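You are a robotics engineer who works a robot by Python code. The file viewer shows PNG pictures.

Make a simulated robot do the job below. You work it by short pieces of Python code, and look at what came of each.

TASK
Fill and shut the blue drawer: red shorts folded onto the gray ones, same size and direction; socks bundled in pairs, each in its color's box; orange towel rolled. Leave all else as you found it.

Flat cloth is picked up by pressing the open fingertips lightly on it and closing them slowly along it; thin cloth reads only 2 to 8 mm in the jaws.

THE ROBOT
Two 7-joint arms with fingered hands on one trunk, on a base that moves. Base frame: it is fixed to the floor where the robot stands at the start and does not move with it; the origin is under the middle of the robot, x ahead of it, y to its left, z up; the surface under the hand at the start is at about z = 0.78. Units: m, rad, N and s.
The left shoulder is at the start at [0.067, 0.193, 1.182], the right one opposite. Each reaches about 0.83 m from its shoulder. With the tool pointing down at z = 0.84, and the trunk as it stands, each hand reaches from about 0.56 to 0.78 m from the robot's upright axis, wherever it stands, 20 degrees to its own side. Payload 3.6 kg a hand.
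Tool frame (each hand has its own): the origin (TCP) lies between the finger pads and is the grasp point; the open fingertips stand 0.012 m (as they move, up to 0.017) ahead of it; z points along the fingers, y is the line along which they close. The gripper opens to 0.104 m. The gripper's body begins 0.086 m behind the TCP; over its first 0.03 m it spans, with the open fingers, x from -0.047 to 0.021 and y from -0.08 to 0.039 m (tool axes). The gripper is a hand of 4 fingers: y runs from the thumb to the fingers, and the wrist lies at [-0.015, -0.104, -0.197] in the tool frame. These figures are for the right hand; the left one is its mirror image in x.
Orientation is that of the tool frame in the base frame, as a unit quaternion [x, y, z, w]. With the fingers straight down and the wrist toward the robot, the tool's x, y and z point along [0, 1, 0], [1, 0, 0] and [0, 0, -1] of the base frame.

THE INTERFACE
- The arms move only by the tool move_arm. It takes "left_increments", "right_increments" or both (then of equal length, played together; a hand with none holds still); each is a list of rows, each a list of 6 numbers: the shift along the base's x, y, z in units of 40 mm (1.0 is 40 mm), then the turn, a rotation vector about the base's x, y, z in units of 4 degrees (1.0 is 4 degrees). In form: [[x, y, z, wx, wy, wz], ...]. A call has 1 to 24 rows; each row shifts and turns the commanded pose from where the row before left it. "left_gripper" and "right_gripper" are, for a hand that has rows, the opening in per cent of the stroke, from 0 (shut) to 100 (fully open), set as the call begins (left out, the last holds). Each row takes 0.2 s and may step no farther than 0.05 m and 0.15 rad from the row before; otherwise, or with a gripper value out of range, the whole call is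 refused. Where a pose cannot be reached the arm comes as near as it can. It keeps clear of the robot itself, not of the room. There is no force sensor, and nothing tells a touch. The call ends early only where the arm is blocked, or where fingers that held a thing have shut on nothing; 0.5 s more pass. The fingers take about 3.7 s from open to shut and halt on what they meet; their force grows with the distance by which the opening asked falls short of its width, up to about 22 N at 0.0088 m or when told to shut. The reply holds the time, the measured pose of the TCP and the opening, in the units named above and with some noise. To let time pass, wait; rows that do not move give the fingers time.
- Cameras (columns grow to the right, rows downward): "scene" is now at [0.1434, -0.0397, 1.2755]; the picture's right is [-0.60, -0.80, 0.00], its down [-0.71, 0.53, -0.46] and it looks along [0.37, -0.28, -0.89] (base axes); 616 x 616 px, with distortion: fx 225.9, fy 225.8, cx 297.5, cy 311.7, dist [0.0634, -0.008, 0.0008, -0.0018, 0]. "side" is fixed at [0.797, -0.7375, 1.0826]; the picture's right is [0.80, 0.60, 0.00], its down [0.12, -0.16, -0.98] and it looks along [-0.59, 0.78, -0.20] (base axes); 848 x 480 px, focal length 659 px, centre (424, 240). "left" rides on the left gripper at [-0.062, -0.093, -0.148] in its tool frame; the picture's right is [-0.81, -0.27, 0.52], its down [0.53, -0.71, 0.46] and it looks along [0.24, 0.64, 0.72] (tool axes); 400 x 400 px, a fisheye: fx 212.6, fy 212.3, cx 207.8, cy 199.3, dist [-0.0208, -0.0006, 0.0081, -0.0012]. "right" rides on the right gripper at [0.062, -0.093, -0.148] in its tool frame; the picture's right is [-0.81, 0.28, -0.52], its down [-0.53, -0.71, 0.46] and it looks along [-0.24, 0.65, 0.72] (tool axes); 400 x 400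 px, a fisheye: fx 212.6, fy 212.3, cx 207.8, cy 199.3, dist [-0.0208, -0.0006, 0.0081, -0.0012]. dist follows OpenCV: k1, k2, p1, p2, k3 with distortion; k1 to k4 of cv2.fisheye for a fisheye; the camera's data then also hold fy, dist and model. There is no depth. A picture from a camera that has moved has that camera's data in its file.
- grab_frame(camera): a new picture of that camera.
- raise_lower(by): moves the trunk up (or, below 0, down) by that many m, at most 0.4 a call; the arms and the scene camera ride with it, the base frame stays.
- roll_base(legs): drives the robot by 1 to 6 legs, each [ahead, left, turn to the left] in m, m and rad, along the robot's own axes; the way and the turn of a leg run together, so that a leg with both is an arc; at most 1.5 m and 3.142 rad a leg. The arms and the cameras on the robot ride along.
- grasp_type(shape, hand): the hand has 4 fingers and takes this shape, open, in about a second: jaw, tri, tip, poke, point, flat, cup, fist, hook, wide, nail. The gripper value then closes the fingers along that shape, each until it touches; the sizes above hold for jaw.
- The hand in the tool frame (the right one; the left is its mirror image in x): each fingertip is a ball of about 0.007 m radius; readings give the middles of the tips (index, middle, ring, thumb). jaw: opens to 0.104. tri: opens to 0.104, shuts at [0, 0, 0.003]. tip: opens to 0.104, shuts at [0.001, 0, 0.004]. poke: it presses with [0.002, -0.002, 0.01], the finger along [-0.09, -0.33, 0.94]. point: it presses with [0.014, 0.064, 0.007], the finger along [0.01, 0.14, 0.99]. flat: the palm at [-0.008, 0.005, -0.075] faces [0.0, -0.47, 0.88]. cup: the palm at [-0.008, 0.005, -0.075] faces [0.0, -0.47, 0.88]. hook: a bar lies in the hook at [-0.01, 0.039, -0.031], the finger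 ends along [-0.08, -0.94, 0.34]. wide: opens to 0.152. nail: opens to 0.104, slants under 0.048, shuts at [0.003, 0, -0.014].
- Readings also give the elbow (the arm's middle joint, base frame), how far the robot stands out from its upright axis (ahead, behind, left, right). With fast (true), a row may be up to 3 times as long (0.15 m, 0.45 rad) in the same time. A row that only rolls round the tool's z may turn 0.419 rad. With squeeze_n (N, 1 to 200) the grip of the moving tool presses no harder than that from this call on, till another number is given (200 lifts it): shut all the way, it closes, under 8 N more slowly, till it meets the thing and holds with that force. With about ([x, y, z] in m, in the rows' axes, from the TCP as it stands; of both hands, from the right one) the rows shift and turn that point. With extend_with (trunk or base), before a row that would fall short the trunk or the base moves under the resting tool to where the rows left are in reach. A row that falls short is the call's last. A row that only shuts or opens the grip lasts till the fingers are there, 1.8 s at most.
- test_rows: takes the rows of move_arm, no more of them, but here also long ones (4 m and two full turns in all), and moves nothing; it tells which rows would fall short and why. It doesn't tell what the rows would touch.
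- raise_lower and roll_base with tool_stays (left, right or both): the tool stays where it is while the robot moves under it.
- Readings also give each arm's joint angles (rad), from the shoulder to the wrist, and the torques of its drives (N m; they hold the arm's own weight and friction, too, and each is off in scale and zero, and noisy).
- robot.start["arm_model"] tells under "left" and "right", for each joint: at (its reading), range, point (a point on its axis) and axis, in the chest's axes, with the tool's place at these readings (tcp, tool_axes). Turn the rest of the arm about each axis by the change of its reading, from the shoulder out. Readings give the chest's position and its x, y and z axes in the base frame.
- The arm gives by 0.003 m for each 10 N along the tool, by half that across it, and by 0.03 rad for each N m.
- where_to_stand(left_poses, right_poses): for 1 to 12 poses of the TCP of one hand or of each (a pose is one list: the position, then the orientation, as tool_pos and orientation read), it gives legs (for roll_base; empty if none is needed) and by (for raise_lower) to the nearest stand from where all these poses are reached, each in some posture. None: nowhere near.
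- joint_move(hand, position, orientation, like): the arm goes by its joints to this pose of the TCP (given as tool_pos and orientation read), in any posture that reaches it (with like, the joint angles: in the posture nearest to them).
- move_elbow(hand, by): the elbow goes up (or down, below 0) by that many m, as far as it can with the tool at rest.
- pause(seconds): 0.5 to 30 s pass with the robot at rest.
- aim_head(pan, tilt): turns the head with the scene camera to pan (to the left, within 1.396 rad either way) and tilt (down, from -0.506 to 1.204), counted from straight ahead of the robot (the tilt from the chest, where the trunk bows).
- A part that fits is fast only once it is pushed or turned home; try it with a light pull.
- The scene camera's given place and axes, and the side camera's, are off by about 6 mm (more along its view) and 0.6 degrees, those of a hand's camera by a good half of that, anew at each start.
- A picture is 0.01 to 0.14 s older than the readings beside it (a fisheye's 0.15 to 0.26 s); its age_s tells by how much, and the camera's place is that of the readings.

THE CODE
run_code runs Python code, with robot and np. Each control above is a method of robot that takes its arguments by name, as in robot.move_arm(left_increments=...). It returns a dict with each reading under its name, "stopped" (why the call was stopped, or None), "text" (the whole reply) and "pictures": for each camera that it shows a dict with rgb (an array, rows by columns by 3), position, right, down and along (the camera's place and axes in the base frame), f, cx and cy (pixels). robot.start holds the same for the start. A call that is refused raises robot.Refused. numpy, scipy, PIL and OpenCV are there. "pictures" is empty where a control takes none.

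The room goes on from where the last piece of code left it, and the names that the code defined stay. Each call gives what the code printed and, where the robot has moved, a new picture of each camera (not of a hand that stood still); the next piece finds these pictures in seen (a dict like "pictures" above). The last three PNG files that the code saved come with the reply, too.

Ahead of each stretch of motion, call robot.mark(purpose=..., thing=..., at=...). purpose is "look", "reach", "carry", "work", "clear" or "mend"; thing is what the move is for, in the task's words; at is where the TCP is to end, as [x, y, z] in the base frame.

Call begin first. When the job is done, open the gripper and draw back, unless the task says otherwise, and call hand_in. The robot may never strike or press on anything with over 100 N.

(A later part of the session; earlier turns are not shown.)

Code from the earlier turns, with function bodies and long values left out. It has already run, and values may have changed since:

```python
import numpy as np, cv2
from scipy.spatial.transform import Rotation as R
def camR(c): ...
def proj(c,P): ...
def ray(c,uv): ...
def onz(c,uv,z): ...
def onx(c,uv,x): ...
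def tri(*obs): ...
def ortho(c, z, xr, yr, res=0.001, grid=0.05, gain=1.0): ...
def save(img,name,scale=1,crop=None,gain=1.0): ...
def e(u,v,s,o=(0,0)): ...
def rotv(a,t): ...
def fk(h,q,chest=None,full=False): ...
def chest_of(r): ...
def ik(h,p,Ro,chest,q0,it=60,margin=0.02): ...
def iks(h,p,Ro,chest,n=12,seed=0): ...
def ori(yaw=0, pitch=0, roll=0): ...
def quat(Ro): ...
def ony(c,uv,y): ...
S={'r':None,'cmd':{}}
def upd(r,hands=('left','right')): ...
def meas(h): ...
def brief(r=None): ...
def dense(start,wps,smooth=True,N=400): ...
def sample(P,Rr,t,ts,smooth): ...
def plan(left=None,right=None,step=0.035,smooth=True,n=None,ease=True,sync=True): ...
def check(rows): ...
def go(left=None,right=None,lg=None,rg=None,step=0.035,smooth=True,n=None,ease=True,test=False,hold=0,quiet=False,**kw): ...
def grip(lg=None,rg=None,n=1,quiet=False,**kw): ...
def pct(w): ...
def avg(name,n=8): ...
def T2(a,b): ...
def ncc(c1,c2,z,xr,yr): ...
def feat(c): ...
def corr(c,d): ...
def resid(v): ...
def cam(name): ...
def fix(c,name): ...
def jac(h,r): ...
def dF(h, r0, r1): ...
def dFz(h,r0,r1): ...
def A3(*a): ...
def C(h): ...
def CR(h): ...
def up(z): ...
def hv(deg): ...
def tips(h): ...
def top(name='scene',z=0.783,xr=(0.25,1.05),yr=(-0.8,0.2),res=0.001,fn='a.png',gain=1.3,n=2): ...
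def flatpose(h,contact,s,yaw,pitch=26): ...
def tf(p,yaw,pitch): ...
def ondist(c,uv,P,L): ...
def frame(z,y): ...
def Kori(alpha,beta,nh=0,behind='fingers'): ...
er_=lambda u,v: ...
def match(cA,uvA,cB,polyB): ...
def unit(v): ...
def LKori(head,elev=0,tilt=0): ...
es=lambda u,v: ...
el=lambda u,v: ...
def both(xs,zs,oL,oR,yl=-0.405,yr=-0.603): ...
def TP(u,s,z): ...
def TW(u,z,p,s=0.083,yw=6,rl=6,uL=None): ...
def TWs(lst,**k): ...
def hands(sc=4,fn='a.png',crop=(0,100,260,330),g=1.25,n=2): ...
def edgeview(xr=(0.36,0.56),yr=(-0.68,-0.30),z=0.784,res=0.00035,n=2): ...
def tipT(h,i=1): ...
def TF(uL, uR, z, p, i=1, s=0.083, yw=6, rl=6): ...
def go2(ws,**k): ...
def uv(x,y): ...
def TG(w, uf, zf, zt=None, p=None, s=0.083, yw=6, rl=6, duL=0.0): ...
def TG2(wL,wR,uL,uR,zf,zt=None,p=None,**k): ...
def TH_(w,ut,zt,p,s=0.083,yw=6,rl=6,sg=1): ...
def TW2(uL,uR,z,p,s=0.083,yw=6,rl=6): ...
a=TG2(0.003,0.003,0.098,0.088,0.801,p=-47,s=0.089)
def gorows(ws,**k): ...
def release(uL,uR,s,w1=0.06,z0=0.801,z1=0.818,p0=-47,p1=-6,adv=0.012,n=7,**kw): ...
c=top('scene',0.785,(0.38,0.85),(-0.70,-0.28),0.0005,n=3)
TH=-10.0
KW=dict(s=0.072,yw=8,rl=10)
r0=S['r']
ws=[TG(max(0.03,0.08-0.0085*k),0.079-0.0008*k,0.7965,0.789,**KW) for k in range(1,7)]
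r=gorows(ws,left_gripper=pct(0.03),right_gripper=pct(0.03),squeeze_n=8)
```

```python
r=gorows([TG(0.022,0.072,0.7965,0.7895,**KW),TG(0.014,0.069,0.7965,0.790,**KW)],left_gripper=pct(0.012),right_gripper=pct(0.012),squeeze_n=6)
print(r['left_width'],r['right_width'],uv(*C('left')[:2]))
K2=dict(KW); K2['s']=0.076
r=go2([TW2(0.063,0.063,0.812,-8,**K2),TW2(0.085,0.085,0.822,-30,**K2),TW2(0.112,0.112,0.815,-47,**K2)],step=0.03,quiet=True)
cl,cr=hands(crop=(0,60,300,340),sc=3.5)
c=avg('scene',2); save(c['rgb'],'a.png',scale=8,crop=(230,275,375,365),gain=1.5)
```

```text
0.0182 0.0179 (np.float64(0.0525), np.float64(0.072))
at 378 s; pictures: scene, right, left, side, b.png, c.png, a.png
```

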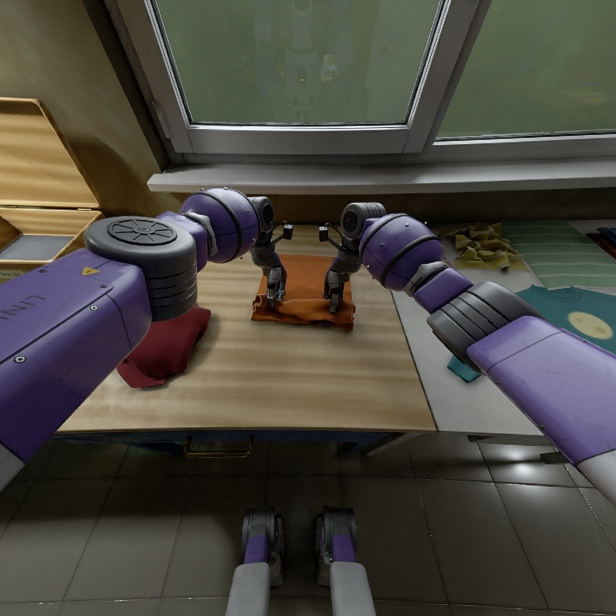

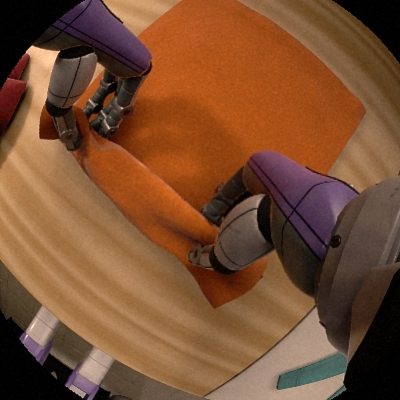

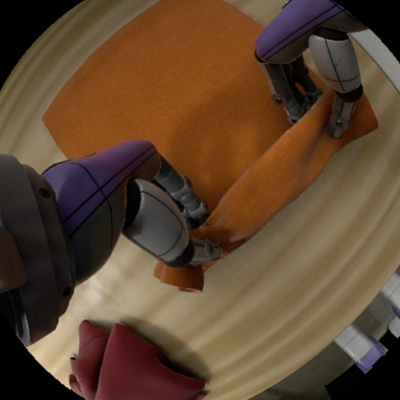

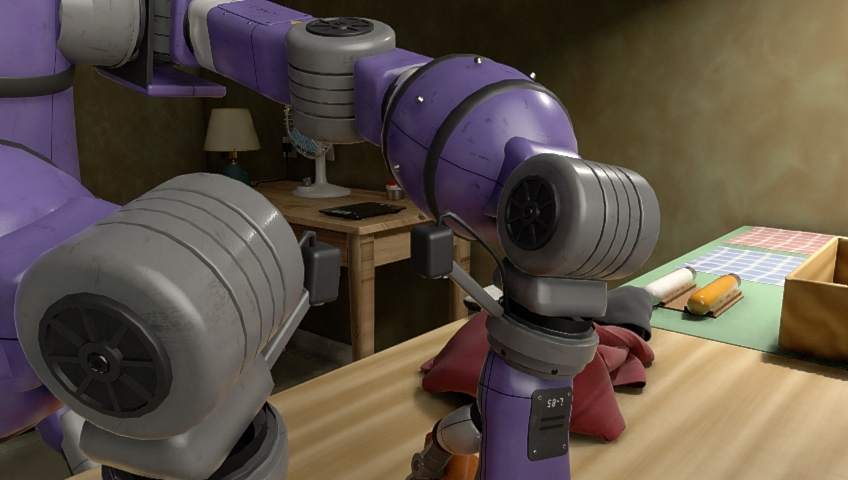

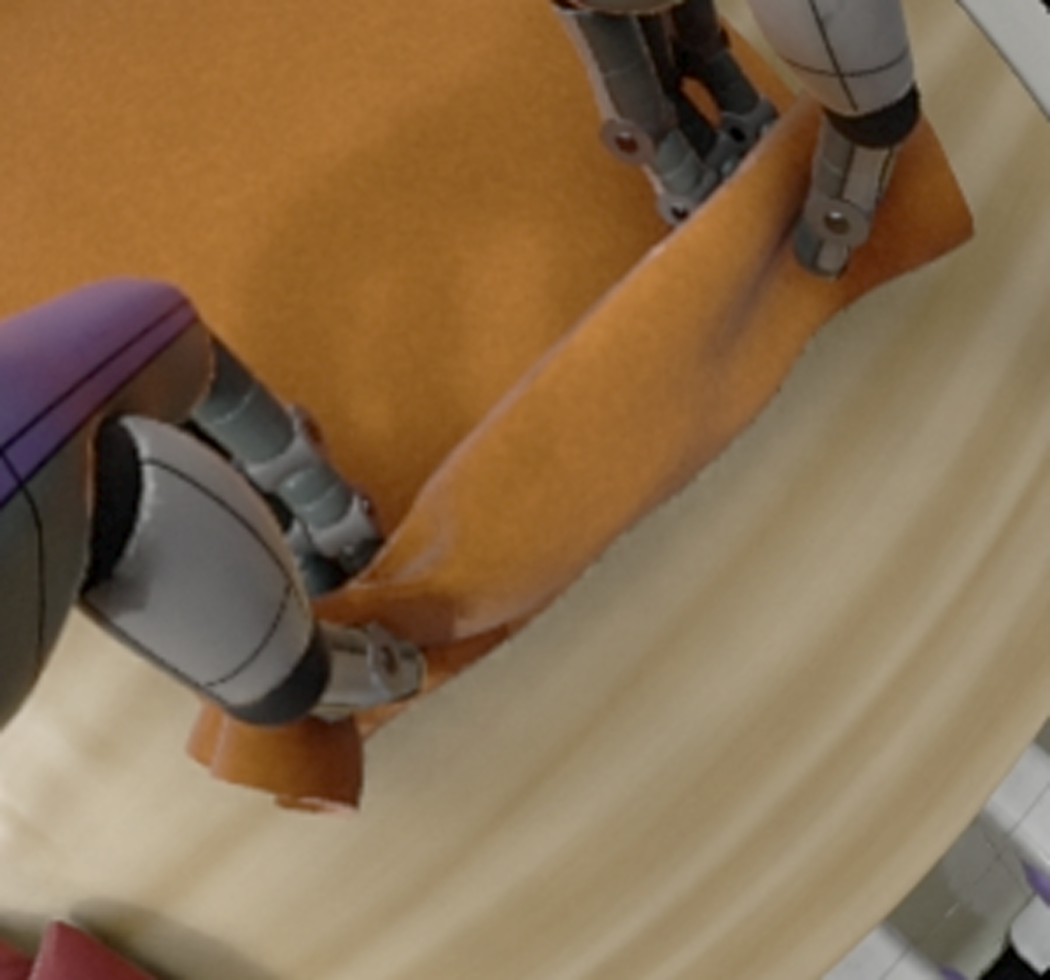

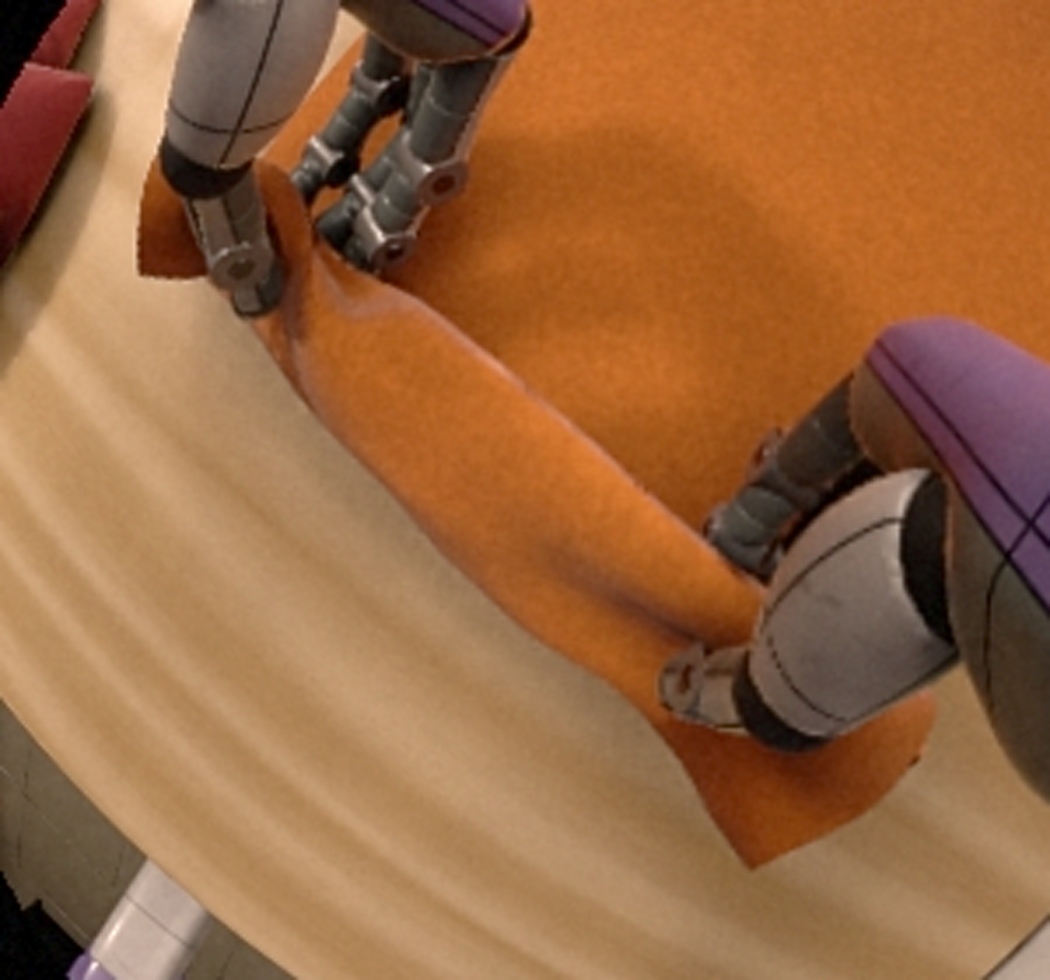

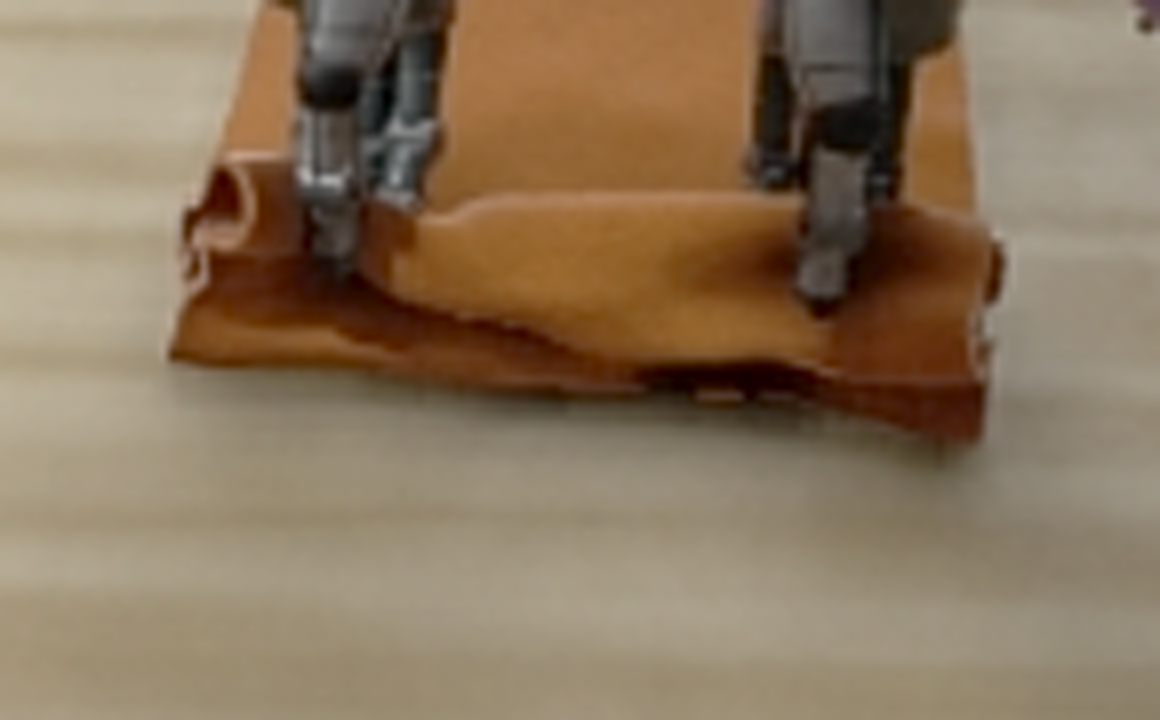

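```python
def release(uL,uR,w0=0.015,w1=0.06,z0=0.801,z1=0.815,p0=-47,p1=-3,adv=0.016,n=7,**kw):
    ws=[]
    for k in range(1,n+1):
        w=min(w1,w0+0.0085*k); ws.append(TG2(w,w,uL+adv*k,uR+adv*k,np.interp(k,[0,n],[z0,z1]),p=np.interp(k,[0,n-1],[p0,p1]),**kw))
    return gorows(ws,left_gripper=pct(w1),right_gripper=pct(w1),squeeze_n=12)
r=release(0.119,0.119,**K2)
cl,cr=hands(crop=(0,60,300,340),sc=3.5)
c=avg('scene',2); save(c['rgb'],'a.png',scale=8,crop=(230,265,375,355),gain=1.5)
```

```text
at 380 s; pictures: scene, right, left, side, b.png, c.png, a.png
```

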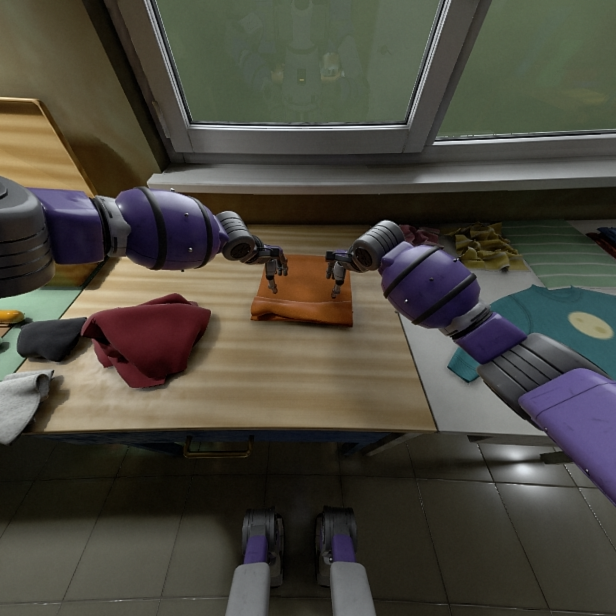

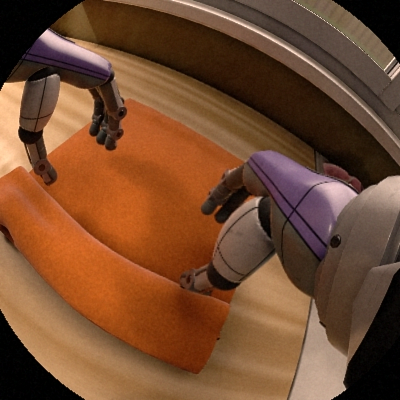

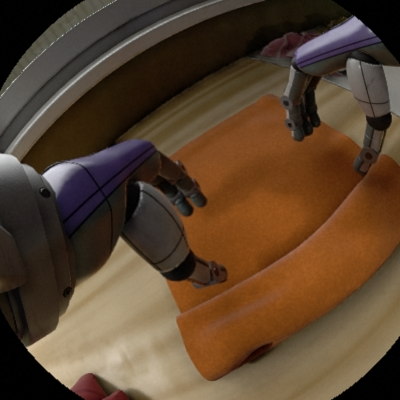

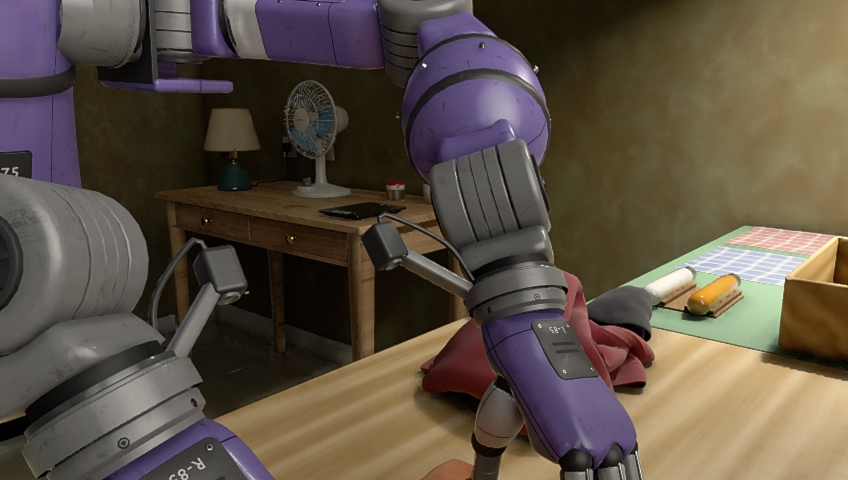

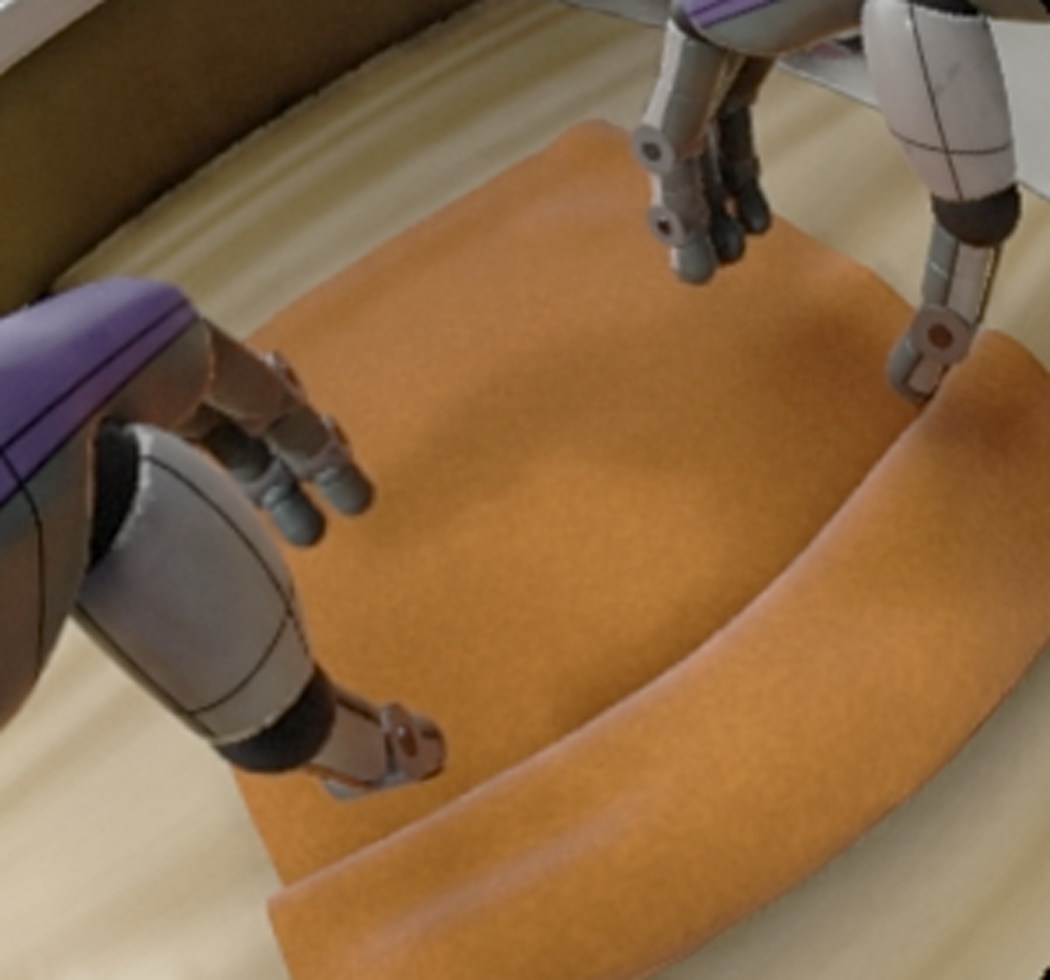

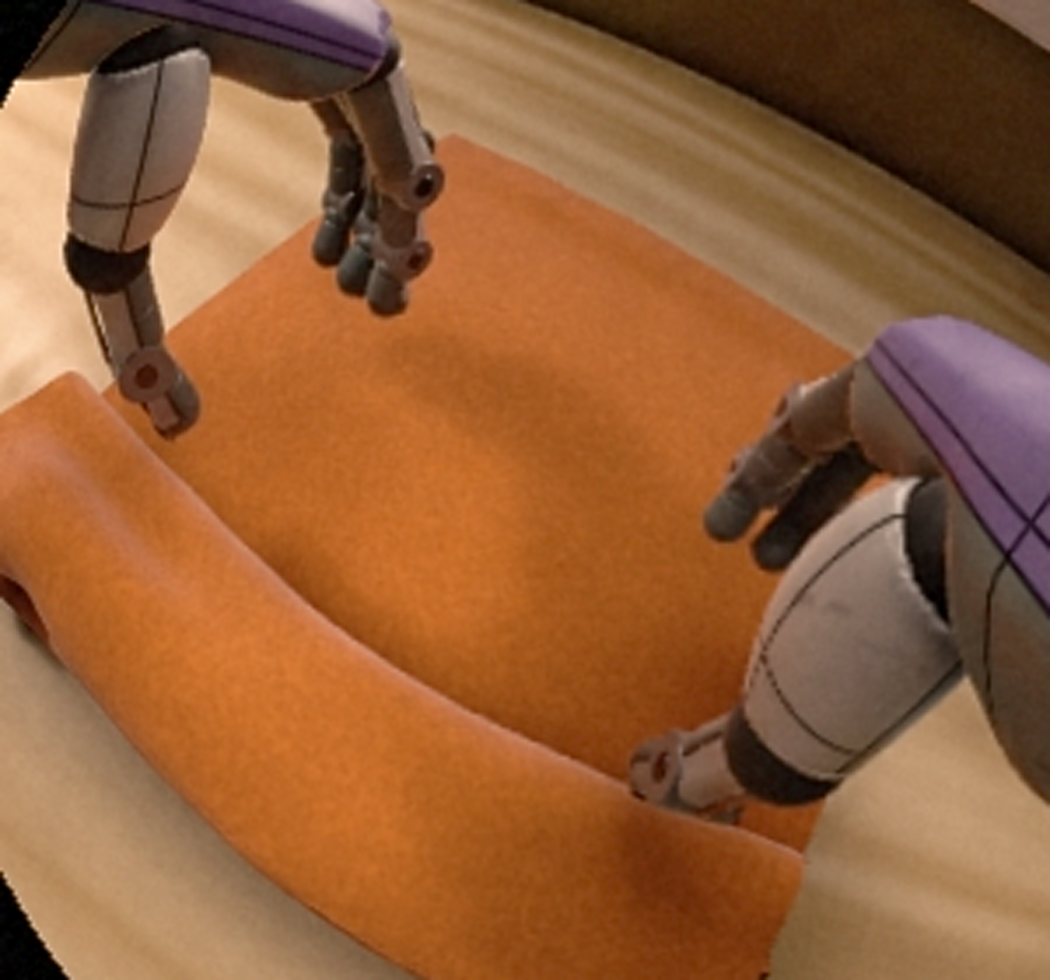

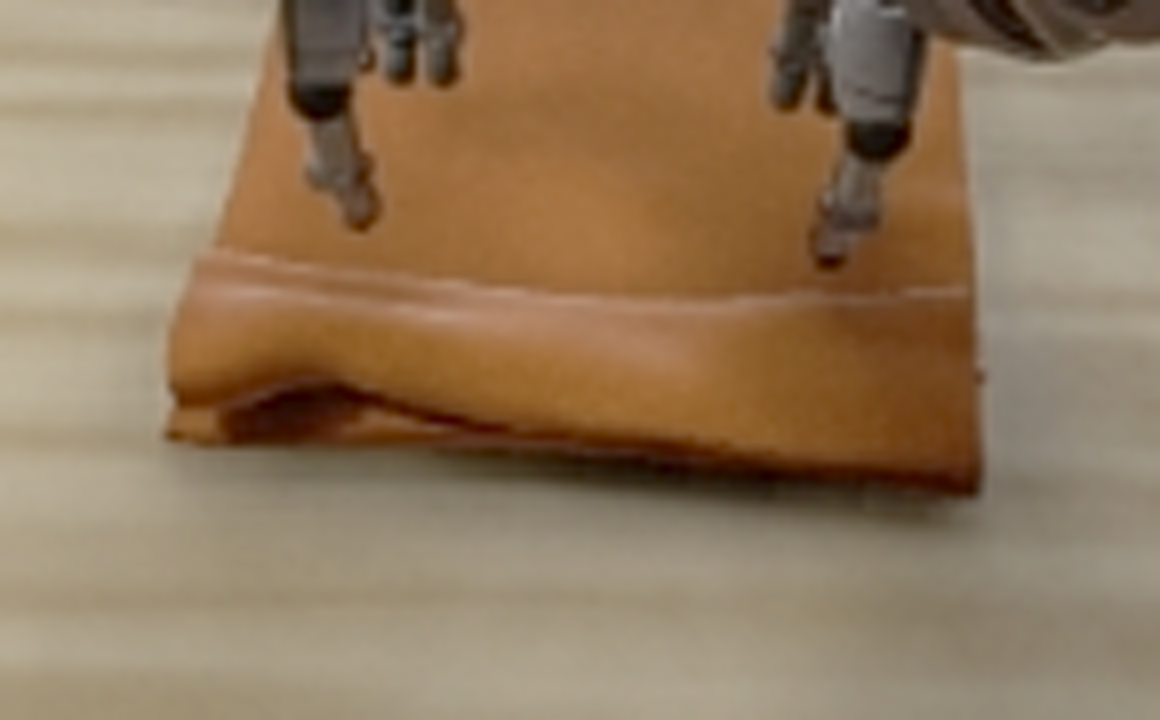

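```python
cl,cr=edgeview(xr=(0.46,0.66),yr=(-0.68,-0.32),z=0.80,res=0.0004,n=3)
c=top('scene',0.795,(0.45,0.85),(-0.70,-0.30),0.0005,n=3)
```

```text
at 380 s; pictures: b.png, a.png
```

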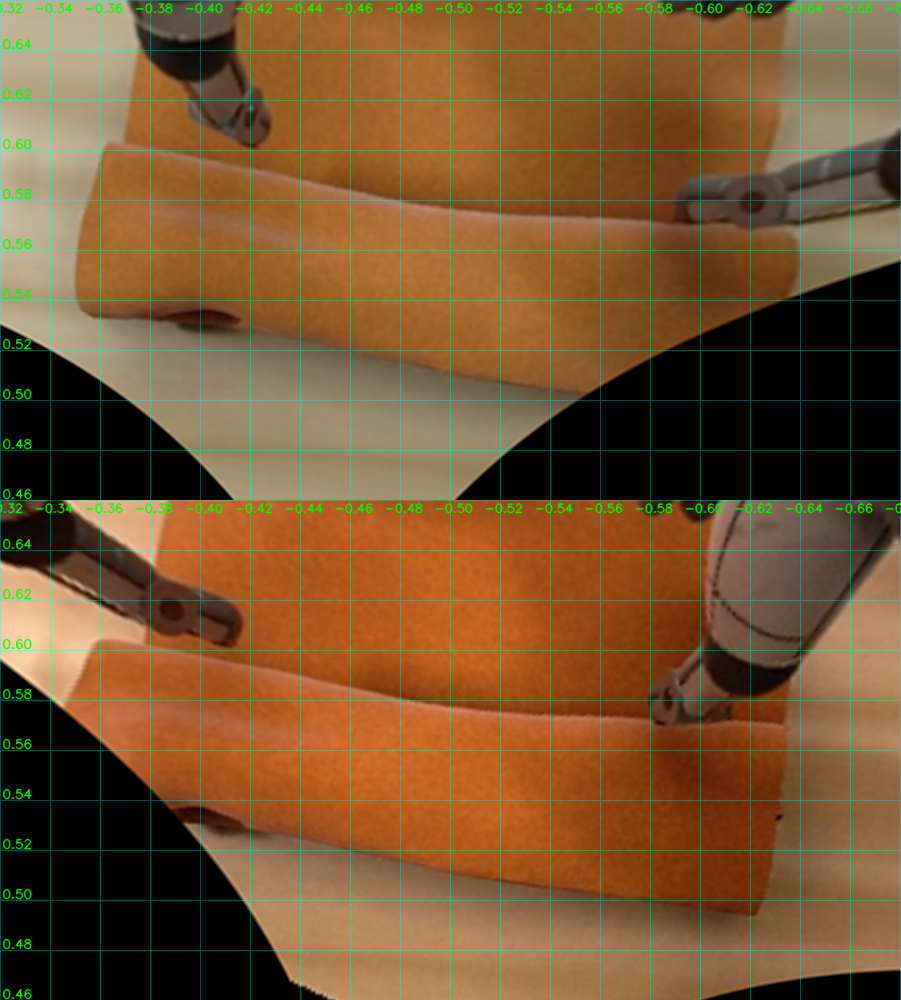

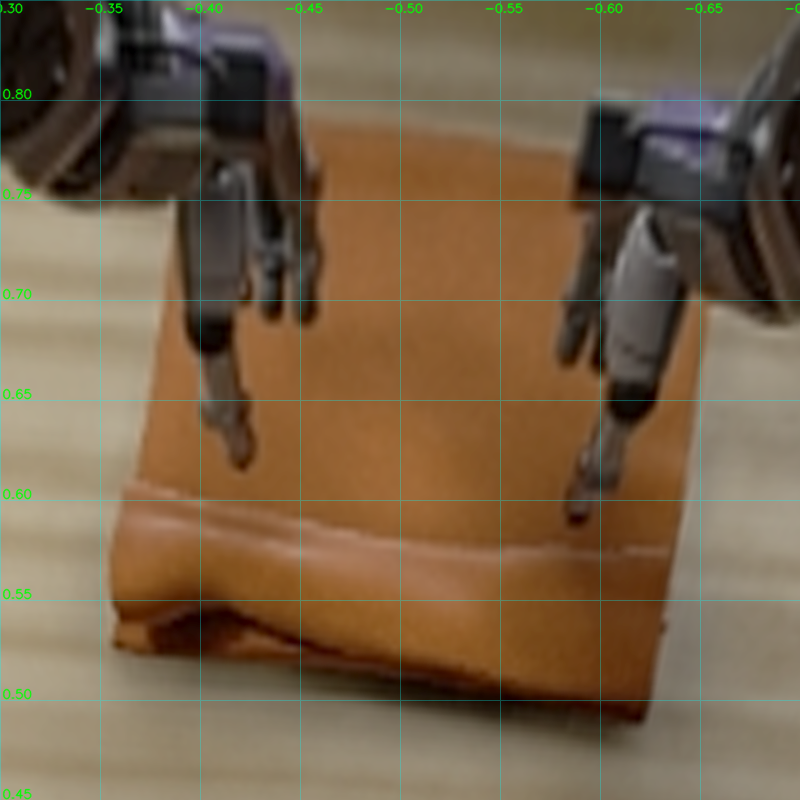

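```python
print(uv(0.594,-0.42),uv(0.573,-0.56),uv(0.53,-0.42),uv(0.503,-0.56),uv(*tips('left')[3][:2]),uv(*tips('right')[3][:2]))
def THb(w,uL,uR,z,p,**k): return [TH_(w,uL,z,p,sg=1,**k),TH_(w,uR,z,p,sg=-1,**k)]
robot.mark(purpose='mend',thing='orange towel, pleat under the roll',at=TP(0.09,0,0.81).tolist())
r=go2([THb(0.06,0.168,0.170,0.812,6,**KW),THb(0.06,0.160,0.162,0.7975,14,**KW),THb(0.06,0.055,0.058,0.7975,18,**KW)],step=0.02,quiet=True)
cl,cr=hands(crop=(0,60,300,380),sc=3.2)
c=avg('scene',2); save(c['rgb'],'a.png',scale=8,crop=(230,290,375,380),gain=1.5)
```

```text
(np.float64(0.1469), np.float64(0.0828)) (np.float64(0.1505), np.float64(-0.0588)) (np.float64(0.0838), np.float64(0.0716)) (np.float64(0.0816), np.float64(-0.0709)) (np.float64(0.1548), np.float64(0.0816)) (np.float64(0.1549), np.float64(-0.0806))
at 383 s; pictures: scene, right, left, side, b.png, c.png, a.png
```

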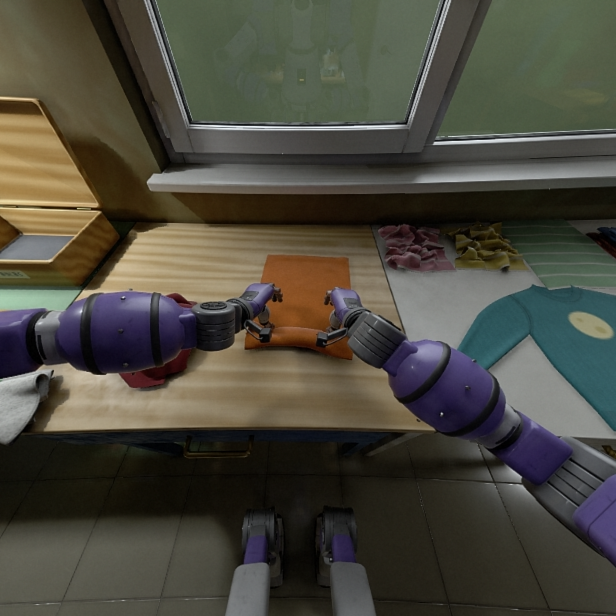

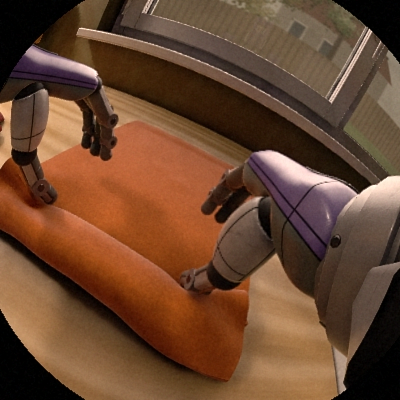

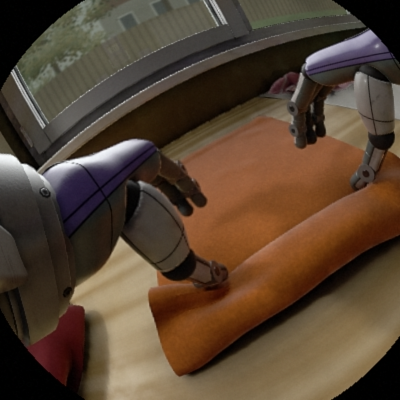

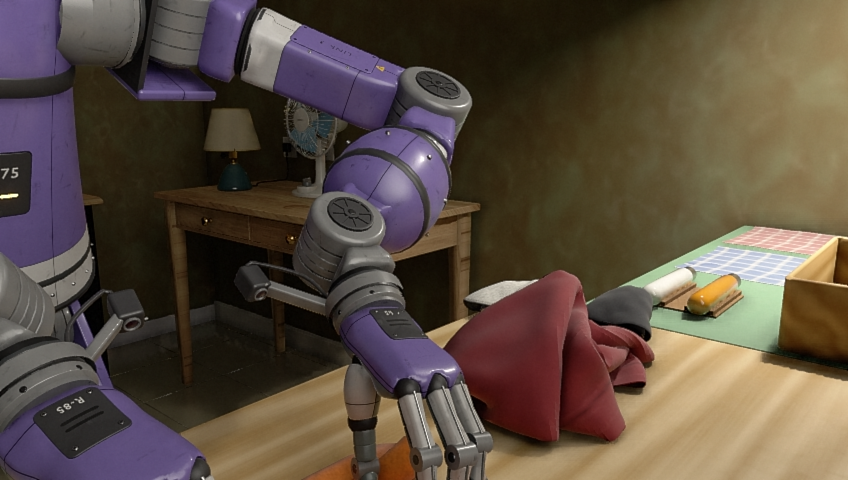

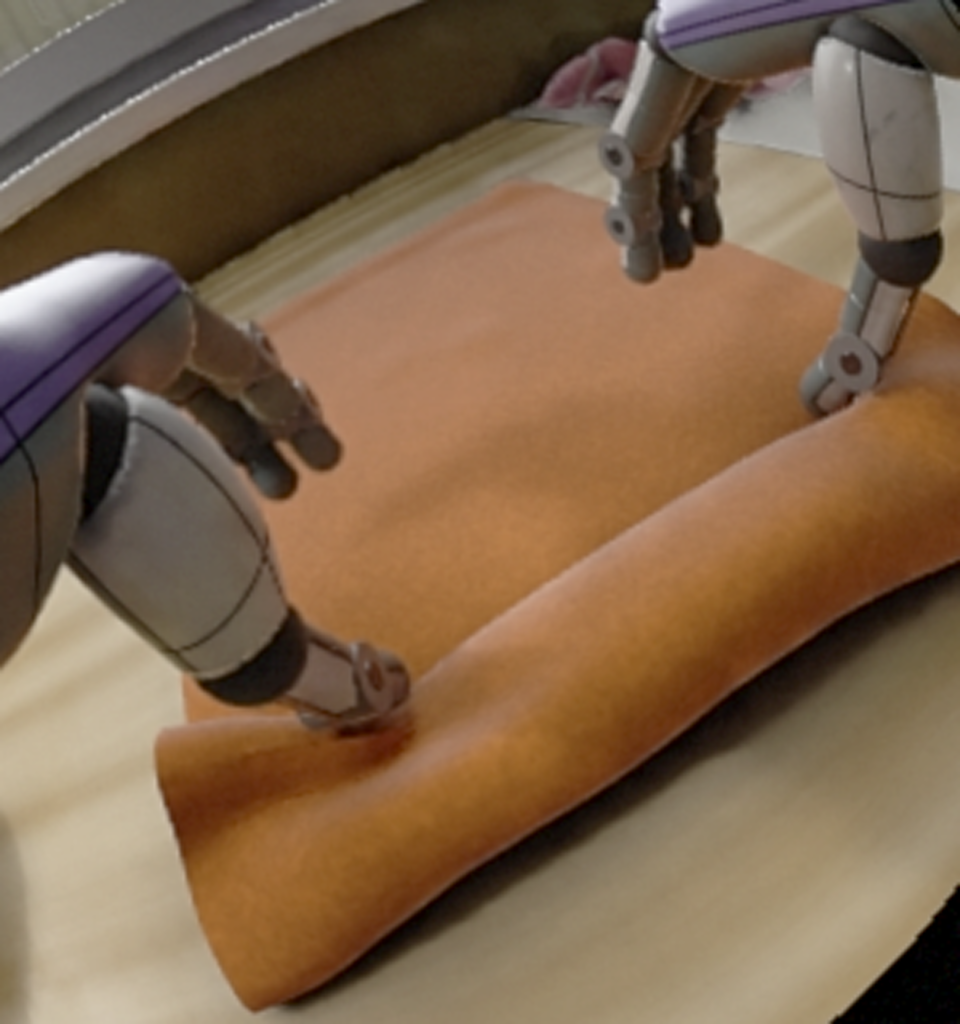

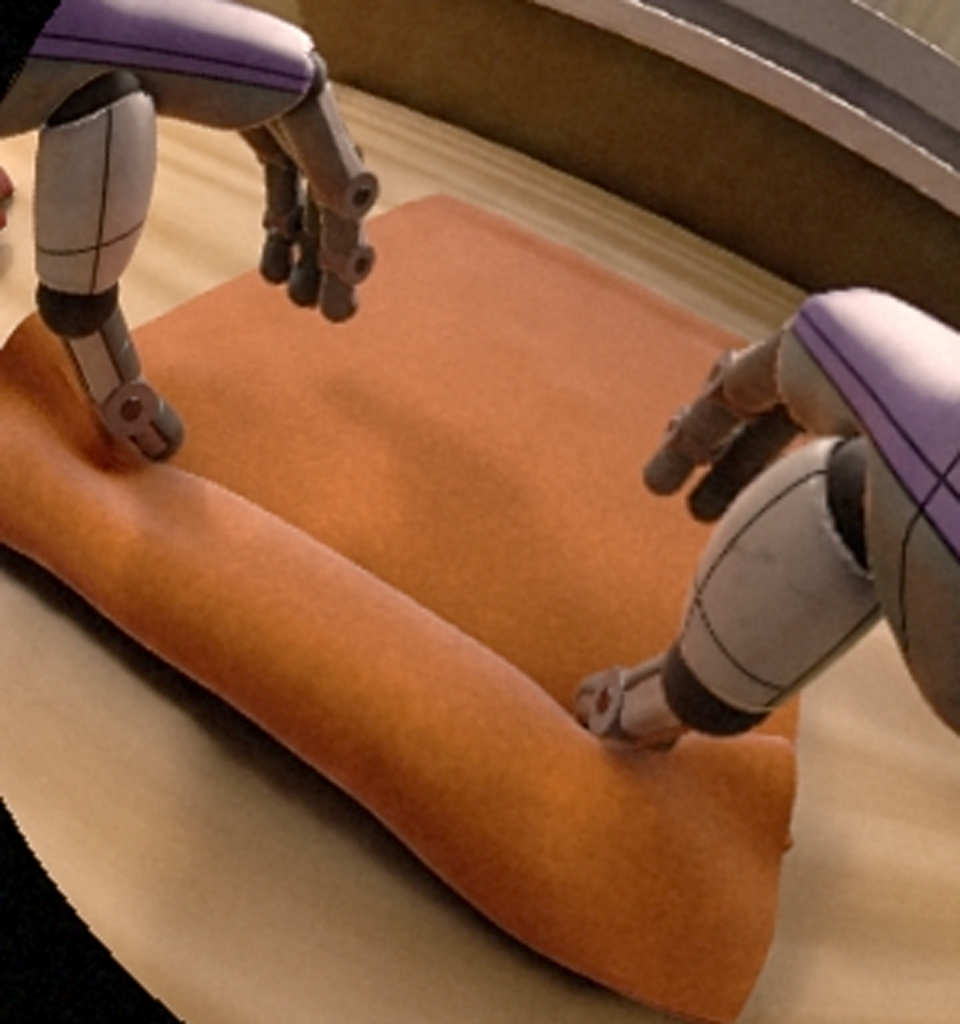

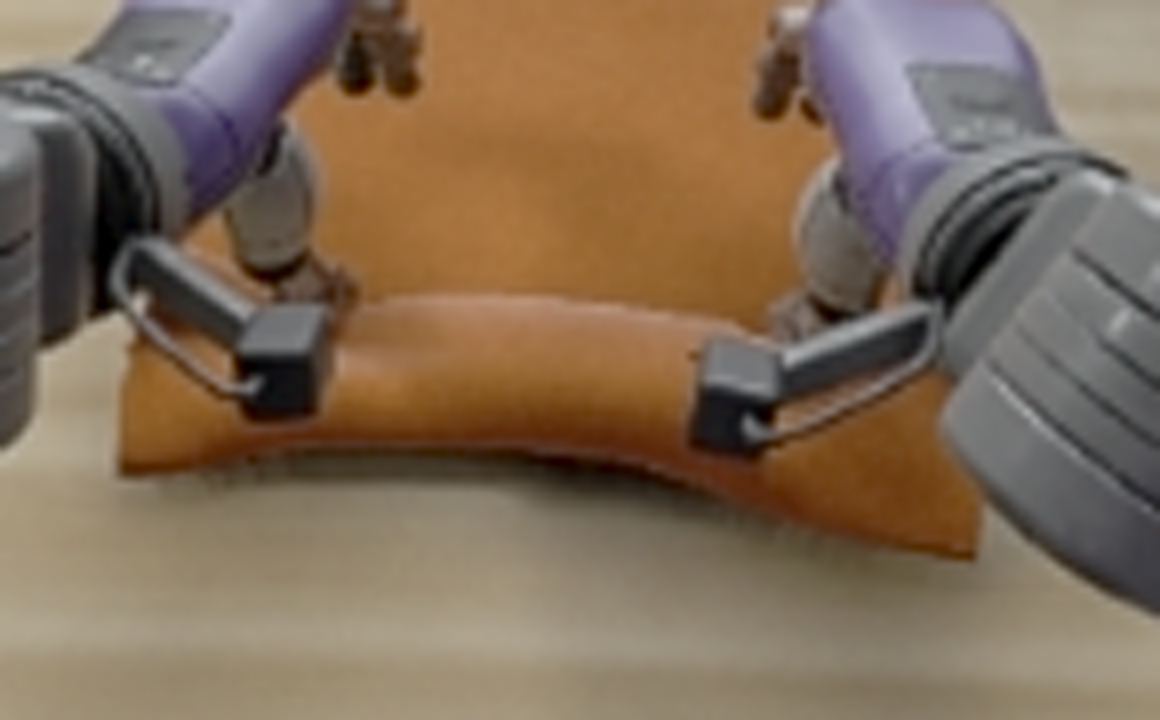

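```python
cl,cr=edgeview(xr=(0.38,0.56),yr=(-0.66,-0.30),z=0.79,res=0.0004,n=3)
```

```text
at 383 s; pictures: b.png
```

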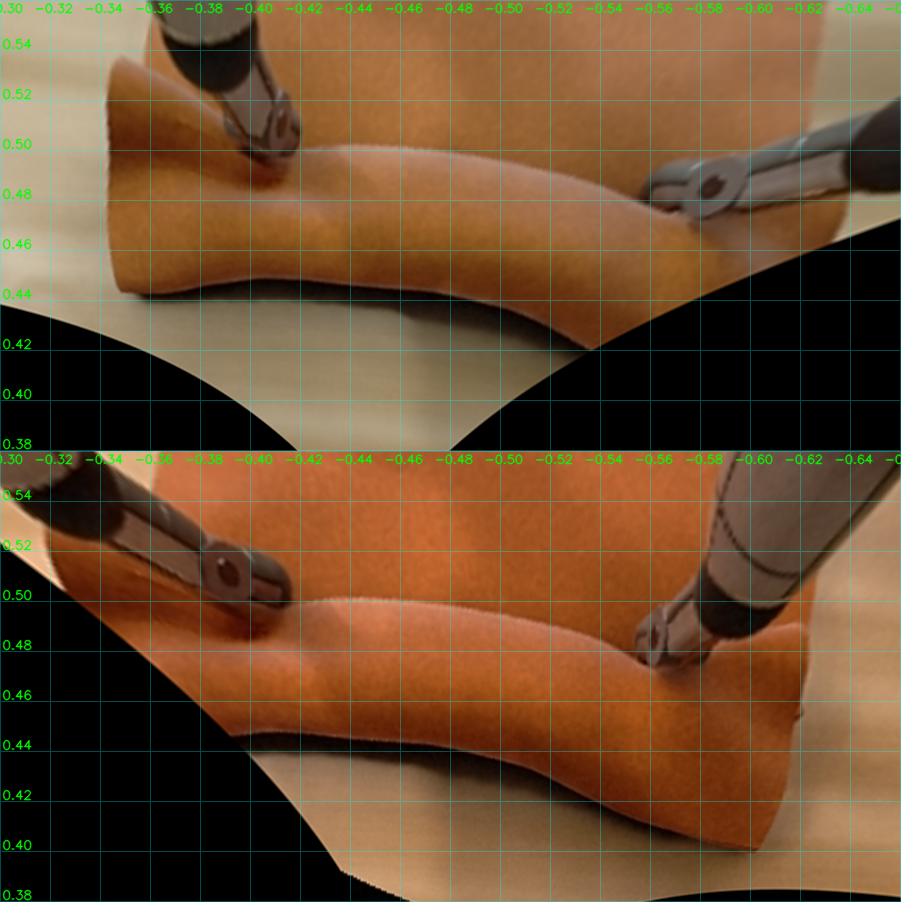

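```python
robot.mark(purpose='work',thing='orange towel, roll',at=TP(0.018,0,0.797).tolist())
r0=S['r']
r=go2([THb(0.055,0.062,0.064,0.822,22,**KW),THb(0.05,0.02,0.017,0.836,27,**KW),THb(0.045,-0.018,-0.024,0.815,30,**KW),THb(0.045,-0.017,-0.023,0.7888,30,**KW)],lg=pct(0.045),rg=pct(0.045),step=0.022,quiet=True)
print(dFz('left',r0,r),dFz('right',r0,r),tips('left'),tips('right'))
ws=[THb(max(0.004,0.045-0.0075*k),-0.017+0.0047*k,-0.023+0.0047*k,0.7888+0.0004*k,30,**KW) for k in range(1,7)]
r=gorows(ws,left_gripper=0,right_gripper=0,squeeze_n=7)
print(r['left_width'],r['right_width'],uv(*C('left')[:2]),C('left')[2])
cl,cr=hands(crop=(0,60,300,380),sc=3.2)
```

```text
1.6 2.8 [[ 0.4787 -0.4199  0.8198]
 [ 0.4841 -0.4045  0.8161]
 [ 0.4882 -0.3874  0.8166]
 [ 0.4295 -0.4031  0.7902]] [[ 0.4516 -0.544   0.8186]
 [ 0.4515 -0.5605  0.8159]
 [ 0.4488 -0.578   0.8172]
 [ 0.3994 -0.5438  0.7887]]
0.0022 0.0 (np.float64(0.018), np.float64(0.072)) 0.7984364424226652
at 387 s; pictures: scene, right, left, side, b.png, c.png
```

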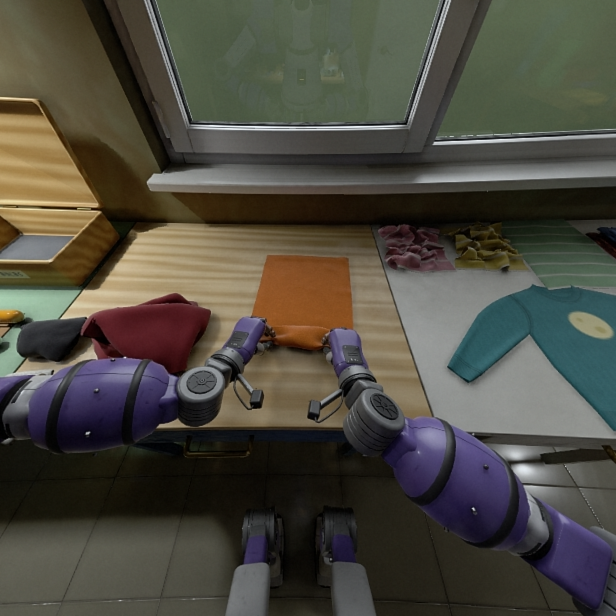

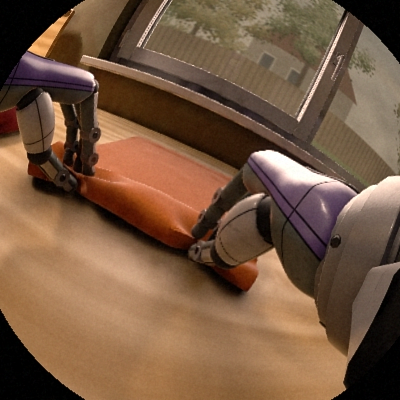

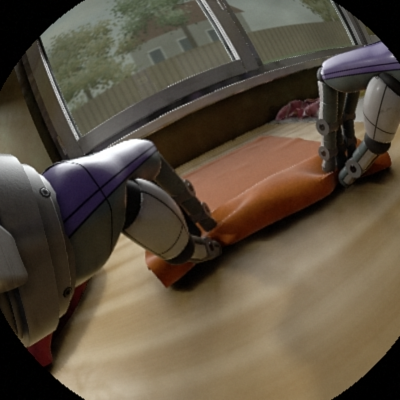

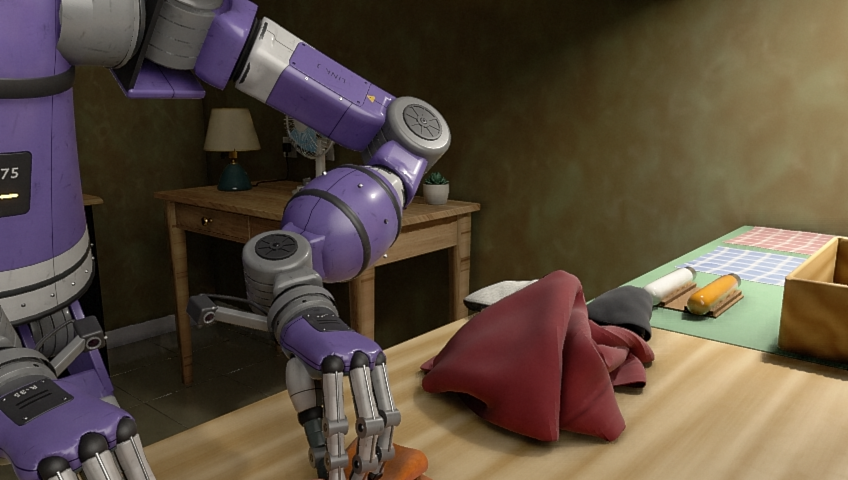

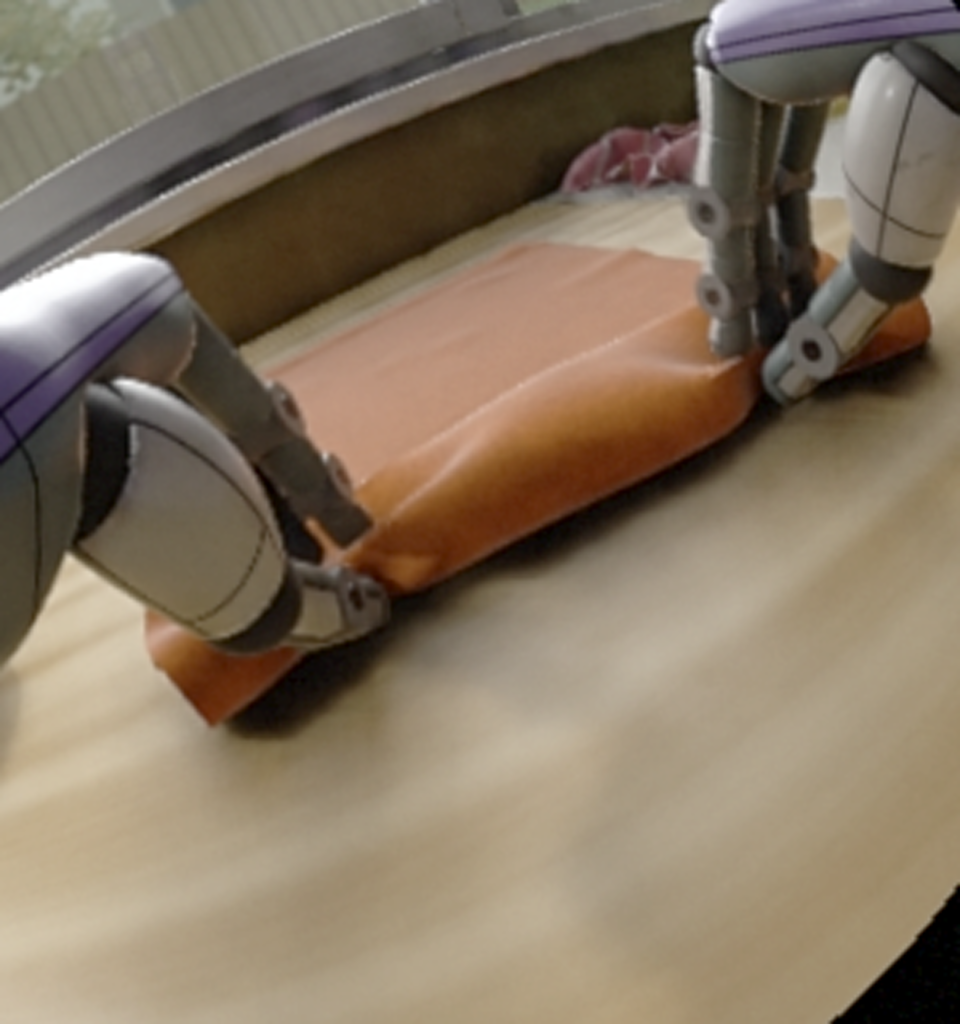

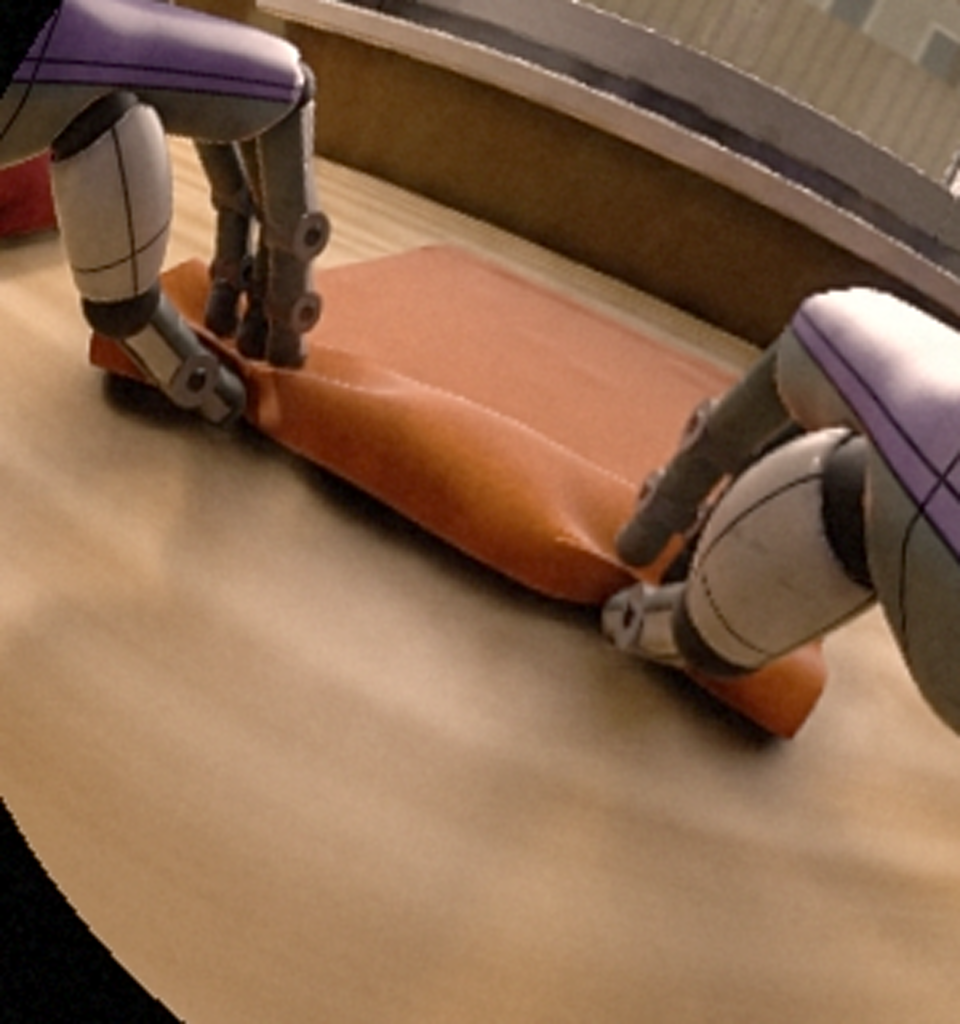

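```python
K2=dict(KW); K2['s']=0.074
r=go2([TW2(0.03,0.025,0.823,14,**K2),TW2(0.06,0.057,0.838,-10,**K2),TW2(0.092,0.091,0.831,-32,**K2),TW2(0.110,0.110,0.817,-47,**K2)],step=0.036,quiet=True)
cl,cr=hands(crop=(0,60,300,340),sc=3.5)
c=avg('scene',2); save(c['rgb'],'a.png',scale=8,crop=(230,275,375,365),gain=1.5)
```

```text
at 391 s; pictures: scene, right, left, side, b.png, c.png, a.png
```

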